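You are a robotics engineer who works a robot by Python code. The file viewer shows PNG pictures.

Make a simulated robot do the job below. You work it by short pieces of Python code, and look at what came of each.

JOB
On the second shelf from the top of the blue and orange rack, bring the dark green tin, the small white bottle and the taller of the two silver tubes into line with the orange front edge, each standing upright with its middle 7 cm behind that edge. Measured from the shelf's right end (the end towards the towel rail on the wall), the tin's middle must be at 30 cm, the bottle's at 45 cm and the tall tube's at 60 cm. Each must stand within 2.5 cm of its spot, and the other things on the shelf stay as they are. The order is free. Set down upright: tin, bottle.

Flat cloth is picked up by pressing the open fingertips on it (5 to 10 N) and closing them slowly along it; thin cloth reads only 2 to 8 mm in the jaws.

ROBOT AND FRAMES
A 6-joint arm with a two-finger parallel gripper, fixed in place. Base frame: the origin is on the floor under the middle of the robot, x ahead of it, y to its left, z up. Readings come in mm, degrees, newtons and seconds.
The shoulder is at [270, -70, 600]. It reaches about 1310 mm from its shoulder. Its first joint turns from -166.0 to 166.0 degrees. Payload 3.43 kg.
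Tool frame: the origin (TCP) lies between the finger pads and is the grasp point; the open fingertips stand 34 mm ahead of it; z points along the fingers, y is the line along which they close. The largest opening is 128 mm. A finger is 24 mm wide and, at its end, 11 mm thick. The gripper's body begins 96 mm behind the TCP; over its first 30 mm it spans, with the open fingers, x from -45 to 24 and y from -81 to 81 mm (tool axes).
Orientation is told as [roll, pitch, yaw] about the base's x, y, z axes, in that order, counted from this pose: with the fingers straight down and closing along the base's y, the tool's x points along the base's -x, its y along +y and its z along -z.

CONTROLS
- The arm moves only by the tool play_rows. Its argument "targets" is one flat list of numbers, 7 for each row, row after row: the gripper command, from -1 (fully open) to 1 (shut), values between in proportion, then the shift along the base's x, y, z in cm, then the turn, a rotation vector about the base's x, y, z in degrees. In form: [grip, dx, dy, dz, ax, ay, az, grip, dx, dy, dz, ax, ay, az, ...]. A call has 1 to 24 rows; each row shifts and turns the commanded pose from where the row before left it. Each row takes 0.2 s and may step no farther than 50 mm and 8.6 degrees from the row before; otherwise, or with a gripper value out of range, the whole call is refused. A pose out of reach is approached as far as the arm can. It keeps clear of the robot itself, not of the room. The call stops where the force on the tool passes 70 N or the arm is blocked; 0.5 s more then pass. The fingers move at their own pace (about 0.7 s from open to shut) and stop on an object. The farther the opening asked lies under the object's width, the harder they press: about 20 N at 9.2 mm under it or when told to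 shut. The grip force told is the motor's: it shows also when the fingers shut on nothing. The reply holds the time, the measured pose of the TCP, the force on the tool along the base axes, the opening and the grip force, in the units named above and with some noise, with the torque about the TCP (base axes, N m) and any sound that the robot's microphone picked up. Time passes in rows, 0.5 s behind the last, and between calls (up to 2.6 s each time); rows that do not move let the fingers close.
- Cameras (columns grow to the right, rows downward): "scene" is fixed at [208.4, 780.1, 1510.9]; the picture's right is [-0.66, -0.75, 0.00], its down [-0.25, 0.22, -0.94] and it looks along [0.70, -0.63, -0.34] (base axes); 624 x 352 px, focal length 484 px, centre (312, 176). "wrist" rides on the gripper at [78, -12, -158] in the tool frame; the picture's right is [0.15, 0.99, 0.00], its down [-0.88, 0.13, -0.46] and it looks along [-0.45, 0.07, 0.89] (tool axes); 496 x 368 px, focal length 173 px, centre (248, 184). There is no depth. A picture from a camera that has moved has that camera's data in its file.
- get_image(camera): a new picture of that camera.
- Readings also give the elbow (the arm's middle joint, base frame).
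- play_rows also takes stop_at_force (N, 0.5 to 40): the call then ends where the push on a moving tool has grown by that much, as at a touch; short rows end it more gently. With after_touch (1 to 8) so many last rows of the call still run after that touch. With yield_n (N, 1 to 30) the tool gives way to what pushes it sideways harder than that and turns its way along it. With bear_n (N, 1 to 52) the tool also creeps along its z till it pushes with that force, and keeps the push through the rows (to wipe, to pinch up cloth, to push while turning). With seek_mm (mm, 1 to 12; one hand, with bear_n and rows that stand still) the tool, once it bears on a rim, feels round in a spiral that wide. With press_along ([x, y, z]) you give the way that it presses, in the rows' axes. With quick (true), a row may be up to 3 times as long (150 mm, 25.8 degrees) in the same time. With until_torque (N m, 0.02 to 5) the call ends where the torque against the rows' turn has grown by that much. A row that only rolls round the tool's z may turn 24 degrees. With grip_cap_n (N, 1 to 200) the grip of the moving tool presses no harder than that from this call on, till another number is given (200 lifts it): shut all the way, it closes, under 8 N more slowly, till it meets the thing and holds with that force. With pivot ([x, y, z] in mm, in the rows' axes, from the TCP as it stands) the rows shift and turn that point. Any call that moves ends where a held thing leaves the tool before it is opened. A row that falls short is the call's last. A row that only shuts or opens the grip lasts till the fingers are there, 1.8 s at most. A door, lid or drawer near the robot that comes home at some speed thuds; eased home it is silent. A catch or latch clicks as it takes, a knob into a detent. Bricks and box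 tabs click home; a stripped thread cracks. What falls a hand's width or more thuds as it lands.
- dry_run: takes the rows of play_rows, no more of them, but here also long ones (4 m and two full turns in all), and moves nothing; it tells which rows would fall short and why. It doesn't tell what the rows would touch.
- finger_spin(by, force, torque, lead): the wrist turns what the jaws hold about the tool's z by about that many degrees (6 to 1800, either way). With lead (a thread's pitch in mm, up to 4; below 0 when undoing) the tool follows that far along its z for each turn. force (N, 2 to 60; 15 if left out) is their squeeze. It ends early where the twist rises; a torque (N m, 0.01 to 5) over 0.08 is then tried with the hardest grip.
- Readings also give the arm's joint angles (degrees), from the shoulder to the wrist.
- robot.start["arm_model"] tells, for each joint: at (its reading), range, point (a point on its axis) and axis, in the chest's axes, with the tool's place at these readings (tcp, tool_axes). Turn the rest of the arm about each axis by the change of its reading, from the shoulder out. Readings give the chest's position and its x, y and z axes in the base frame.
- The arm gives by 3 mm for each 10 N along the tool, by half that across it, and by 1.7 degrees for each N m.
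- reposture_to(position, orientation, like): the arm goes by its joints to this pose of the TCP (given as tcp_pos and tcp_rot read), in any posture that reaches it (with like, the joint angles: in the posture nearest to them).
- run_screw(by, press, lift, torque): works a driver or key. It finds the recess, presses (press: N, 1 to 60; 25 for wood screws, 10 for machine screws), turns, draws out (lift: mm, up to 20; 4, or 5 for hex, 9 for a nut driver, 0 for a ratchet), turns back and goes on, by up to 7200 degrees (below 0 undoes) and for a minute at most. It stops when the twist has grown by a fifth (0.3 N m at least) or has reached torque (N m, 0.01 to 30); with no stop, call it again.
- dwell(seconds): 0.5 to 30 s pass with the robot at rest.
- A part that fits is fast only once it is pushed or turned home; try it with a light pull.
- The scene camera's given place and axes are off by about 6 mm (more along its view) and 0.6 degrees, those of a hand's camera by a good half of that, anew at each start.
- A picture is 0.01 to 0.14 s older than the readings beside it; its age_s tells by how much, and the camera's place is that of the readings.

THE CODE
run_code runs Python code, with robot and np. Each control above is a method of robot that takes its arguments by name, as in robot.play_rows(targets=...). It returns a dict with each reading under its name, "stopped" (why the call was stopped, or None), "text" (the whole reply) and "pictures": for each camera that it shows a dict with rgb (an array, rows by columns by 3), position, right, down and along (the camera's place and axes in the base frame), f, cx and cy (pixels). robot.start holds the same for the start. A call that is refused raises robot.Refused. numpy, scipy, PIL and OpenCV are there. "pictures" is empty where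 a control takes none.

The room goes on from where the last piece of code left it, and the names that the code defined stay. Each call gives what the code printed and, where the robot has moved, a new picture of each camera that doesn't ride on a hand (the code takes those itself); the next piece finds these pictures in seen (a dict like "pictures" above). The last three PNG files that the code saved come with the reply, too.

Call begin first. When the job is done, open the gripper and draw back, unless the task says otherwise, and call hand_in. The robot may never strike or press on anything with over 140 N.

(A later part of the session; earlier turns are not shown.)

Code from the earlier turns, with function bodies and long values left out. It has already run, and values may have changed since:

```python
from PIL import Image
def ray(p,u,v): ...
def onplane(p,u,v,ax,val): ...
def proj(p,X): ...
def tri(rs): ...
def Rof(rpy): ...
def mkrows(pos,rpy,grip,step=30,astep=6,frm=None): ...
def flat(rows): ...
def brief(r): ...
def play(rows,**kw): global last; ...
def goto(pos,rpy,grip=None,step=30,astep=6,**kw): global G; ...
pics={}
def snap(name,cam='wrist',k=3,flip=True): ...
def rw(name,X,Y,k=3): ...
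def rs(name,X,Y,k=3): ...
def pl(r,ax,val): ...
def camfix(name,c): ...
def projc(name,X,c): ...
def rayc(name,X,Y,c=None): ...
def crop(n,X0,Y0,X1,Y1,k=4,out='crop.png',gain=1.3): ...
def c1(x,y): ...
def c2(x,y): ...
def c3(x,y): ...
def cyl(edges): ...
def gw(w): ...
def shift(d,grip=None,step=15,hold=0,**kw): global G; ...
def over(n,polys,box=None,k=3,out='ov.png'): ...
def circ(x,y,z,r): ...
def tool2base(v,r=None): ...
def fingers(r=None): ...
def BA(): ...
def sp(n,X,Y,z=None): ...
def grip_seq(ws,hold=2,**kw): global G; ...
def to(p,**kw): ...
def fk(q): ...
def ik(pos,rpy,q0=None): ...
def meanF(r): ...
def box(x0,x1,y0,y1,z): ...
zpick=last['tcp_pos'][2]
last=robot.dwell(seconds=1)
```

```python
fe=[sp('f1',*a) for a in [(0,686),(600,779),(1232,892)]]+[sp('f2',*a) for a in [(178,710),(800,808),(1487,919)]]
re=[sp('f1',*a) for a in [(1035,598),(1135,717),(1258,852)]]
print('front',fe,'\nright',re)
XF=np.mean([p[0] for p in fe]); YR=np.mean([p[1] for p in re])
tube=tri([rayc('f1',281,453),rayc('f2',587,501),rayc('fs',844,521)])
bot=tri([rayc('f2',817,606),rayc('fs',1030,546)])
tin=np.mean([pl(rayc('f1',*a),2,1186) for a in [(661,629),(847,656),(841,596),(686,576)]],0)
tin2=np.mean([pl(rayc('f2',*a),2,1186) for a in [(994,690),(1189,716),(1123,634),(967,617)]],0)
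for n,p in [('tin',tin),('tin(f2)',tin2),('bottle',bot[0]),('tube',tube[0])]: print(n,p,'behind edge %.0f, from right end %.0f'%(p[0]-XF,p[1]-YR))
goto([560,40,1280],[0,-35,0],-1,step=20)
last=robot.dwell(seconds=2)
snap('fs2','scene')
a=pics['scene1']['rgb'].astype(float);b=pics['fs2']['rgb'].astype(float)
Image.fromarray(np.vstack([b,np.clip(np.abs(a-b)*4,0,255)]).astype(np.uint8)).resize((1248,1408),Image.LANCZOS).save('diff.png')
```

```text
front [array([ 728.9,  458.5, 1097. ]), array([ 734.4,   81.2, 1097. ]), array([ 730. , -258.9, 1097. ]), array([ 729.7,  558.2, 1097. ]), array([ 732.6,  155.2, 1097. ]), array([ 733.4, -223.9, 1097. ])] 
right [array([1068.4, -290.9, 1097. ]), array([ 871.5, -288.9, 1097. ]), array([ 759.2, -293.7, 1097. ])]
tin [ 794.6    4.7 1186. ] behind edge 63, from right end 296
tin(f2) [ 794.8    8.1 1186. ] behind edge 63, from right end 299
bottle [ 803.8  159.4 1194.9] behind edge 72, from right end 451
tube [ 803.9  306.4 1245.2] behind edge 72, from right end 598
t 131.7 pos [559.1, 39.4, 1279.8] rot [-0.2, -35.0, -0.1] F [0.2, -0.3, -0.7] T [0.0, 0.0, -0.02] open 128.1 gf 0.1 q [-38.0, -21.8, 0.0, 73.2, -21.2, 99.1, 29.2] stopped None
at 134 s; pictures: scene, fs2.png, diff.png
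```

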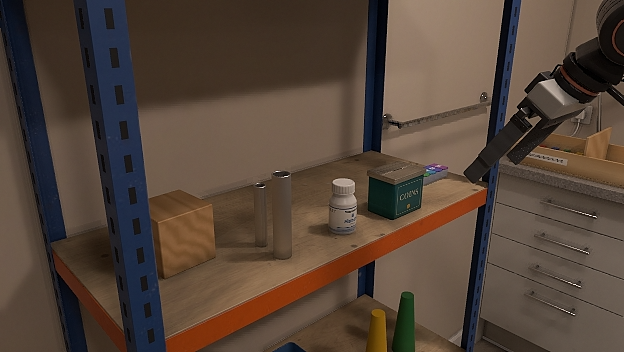

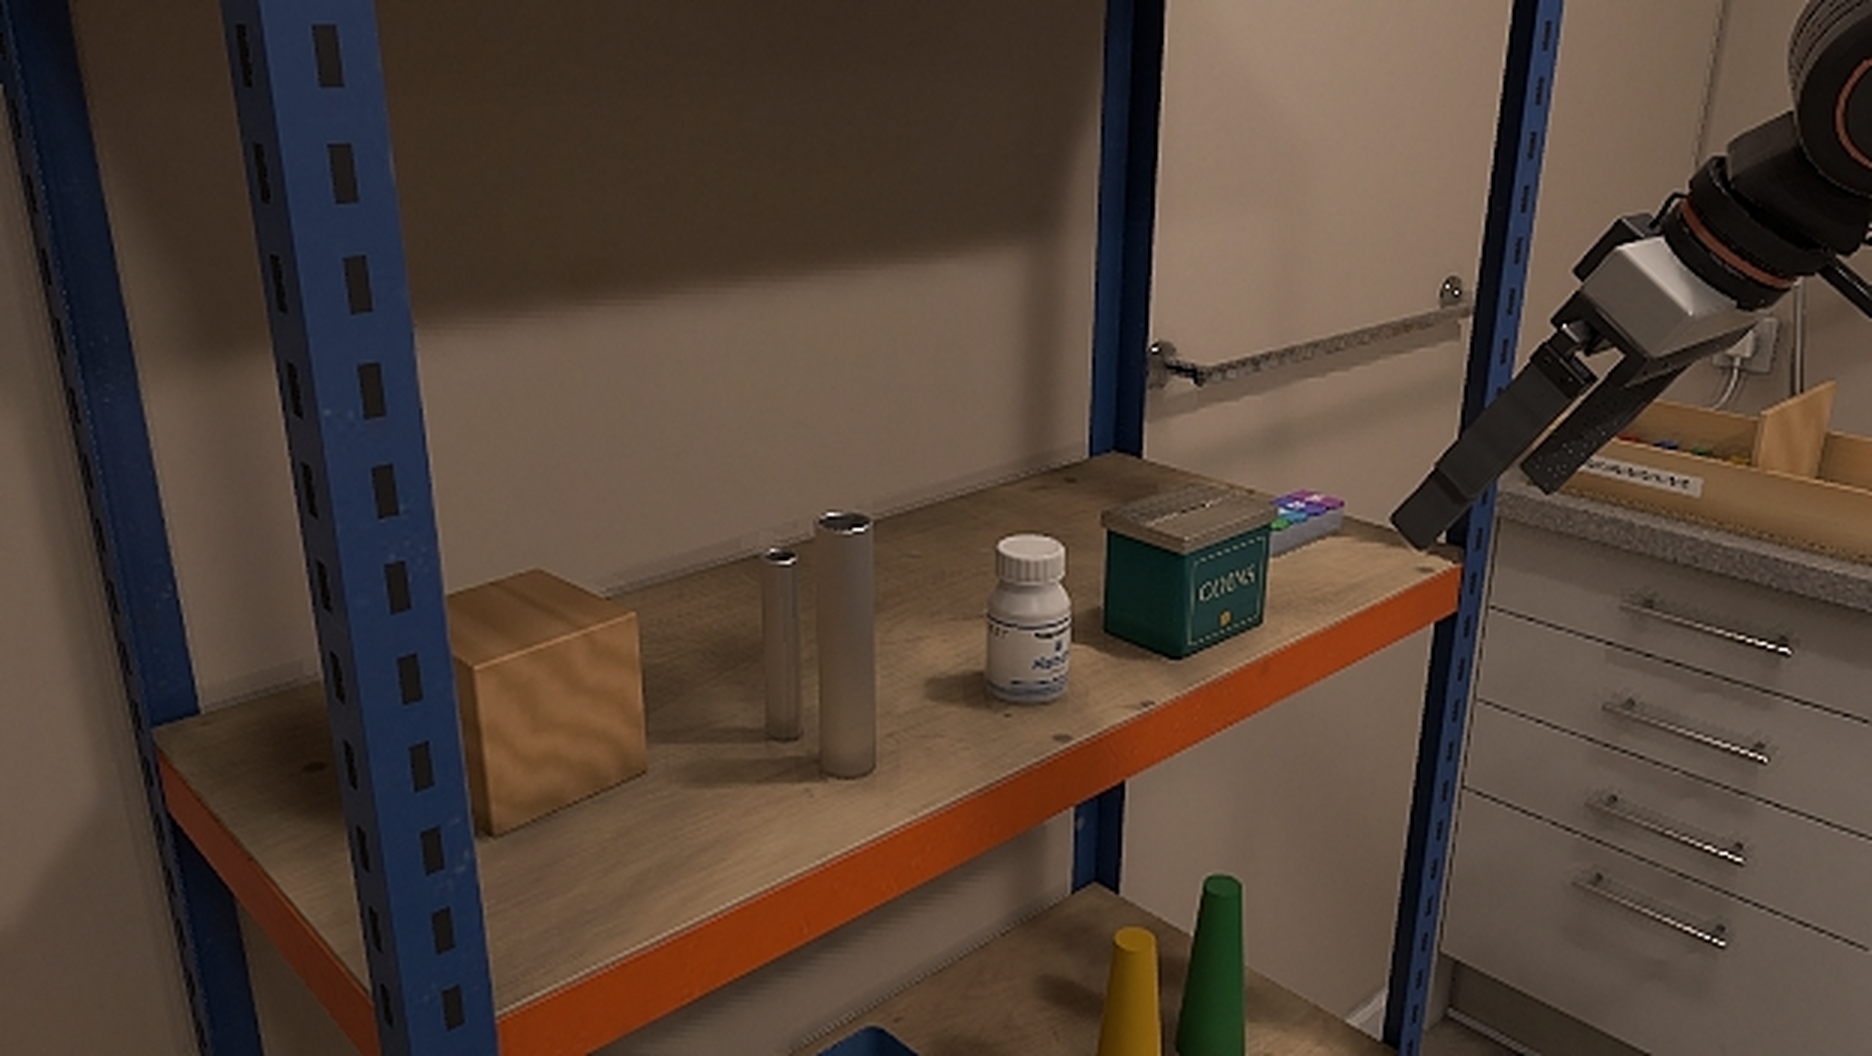

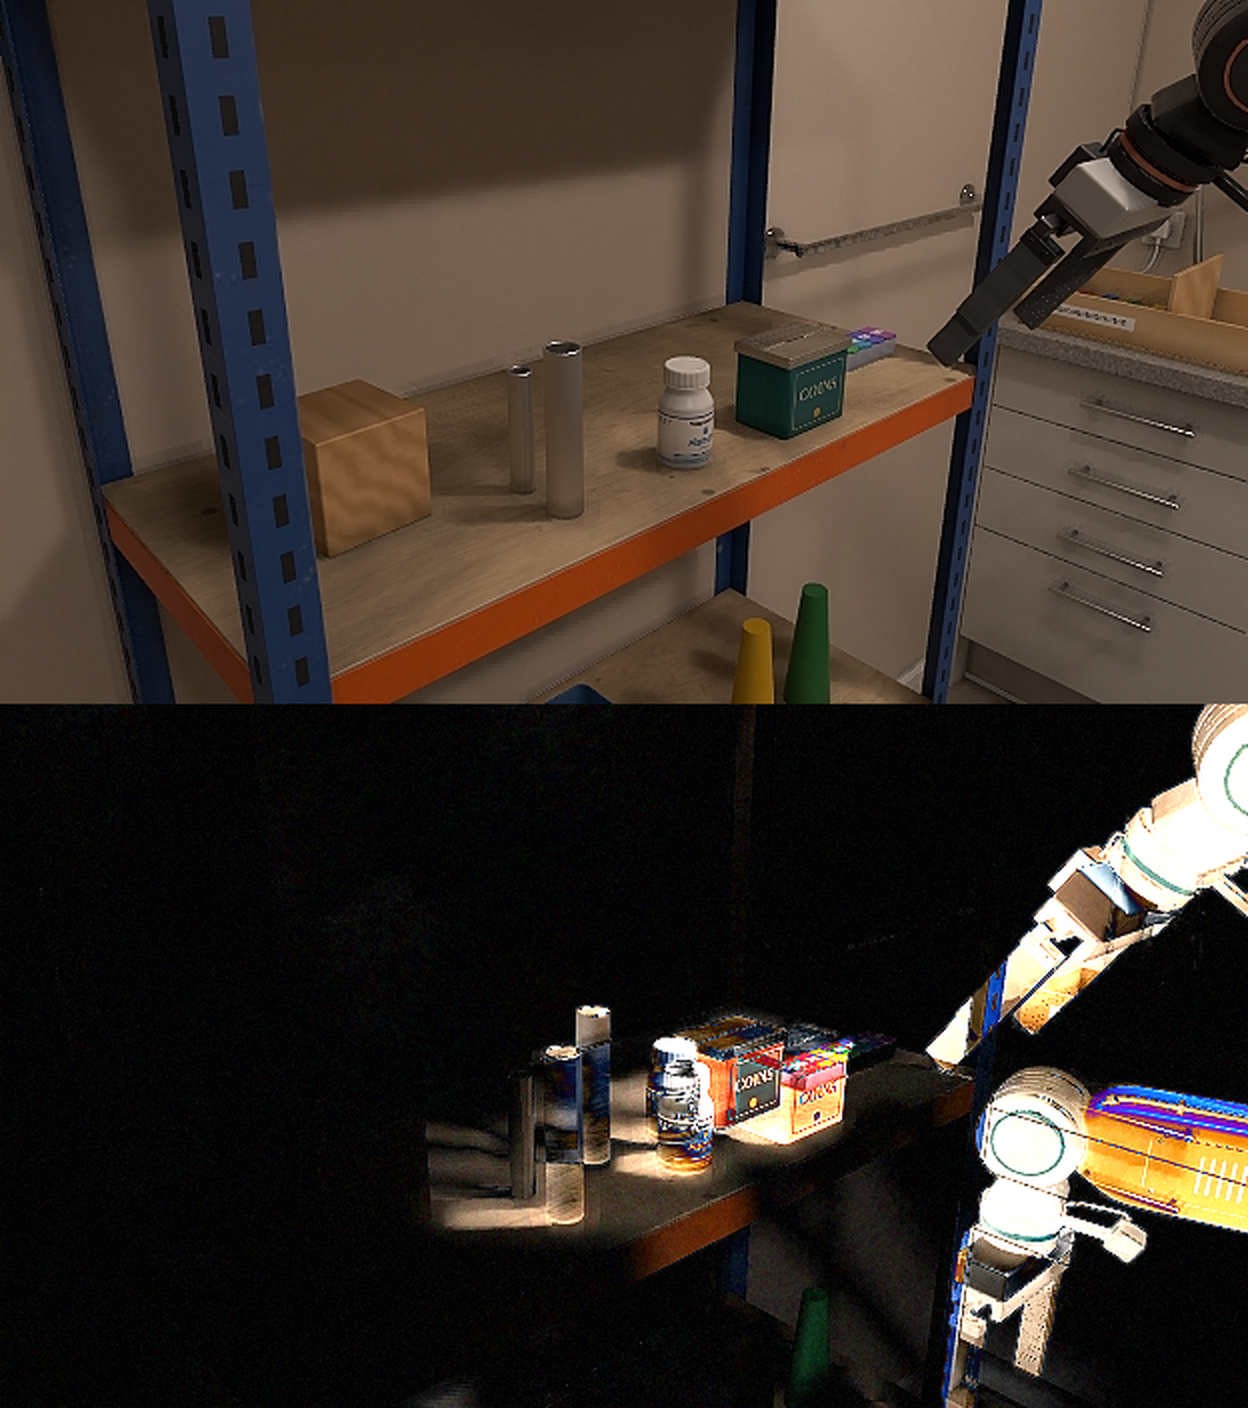

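Request:
hand_in()

```text
Handed in.
```

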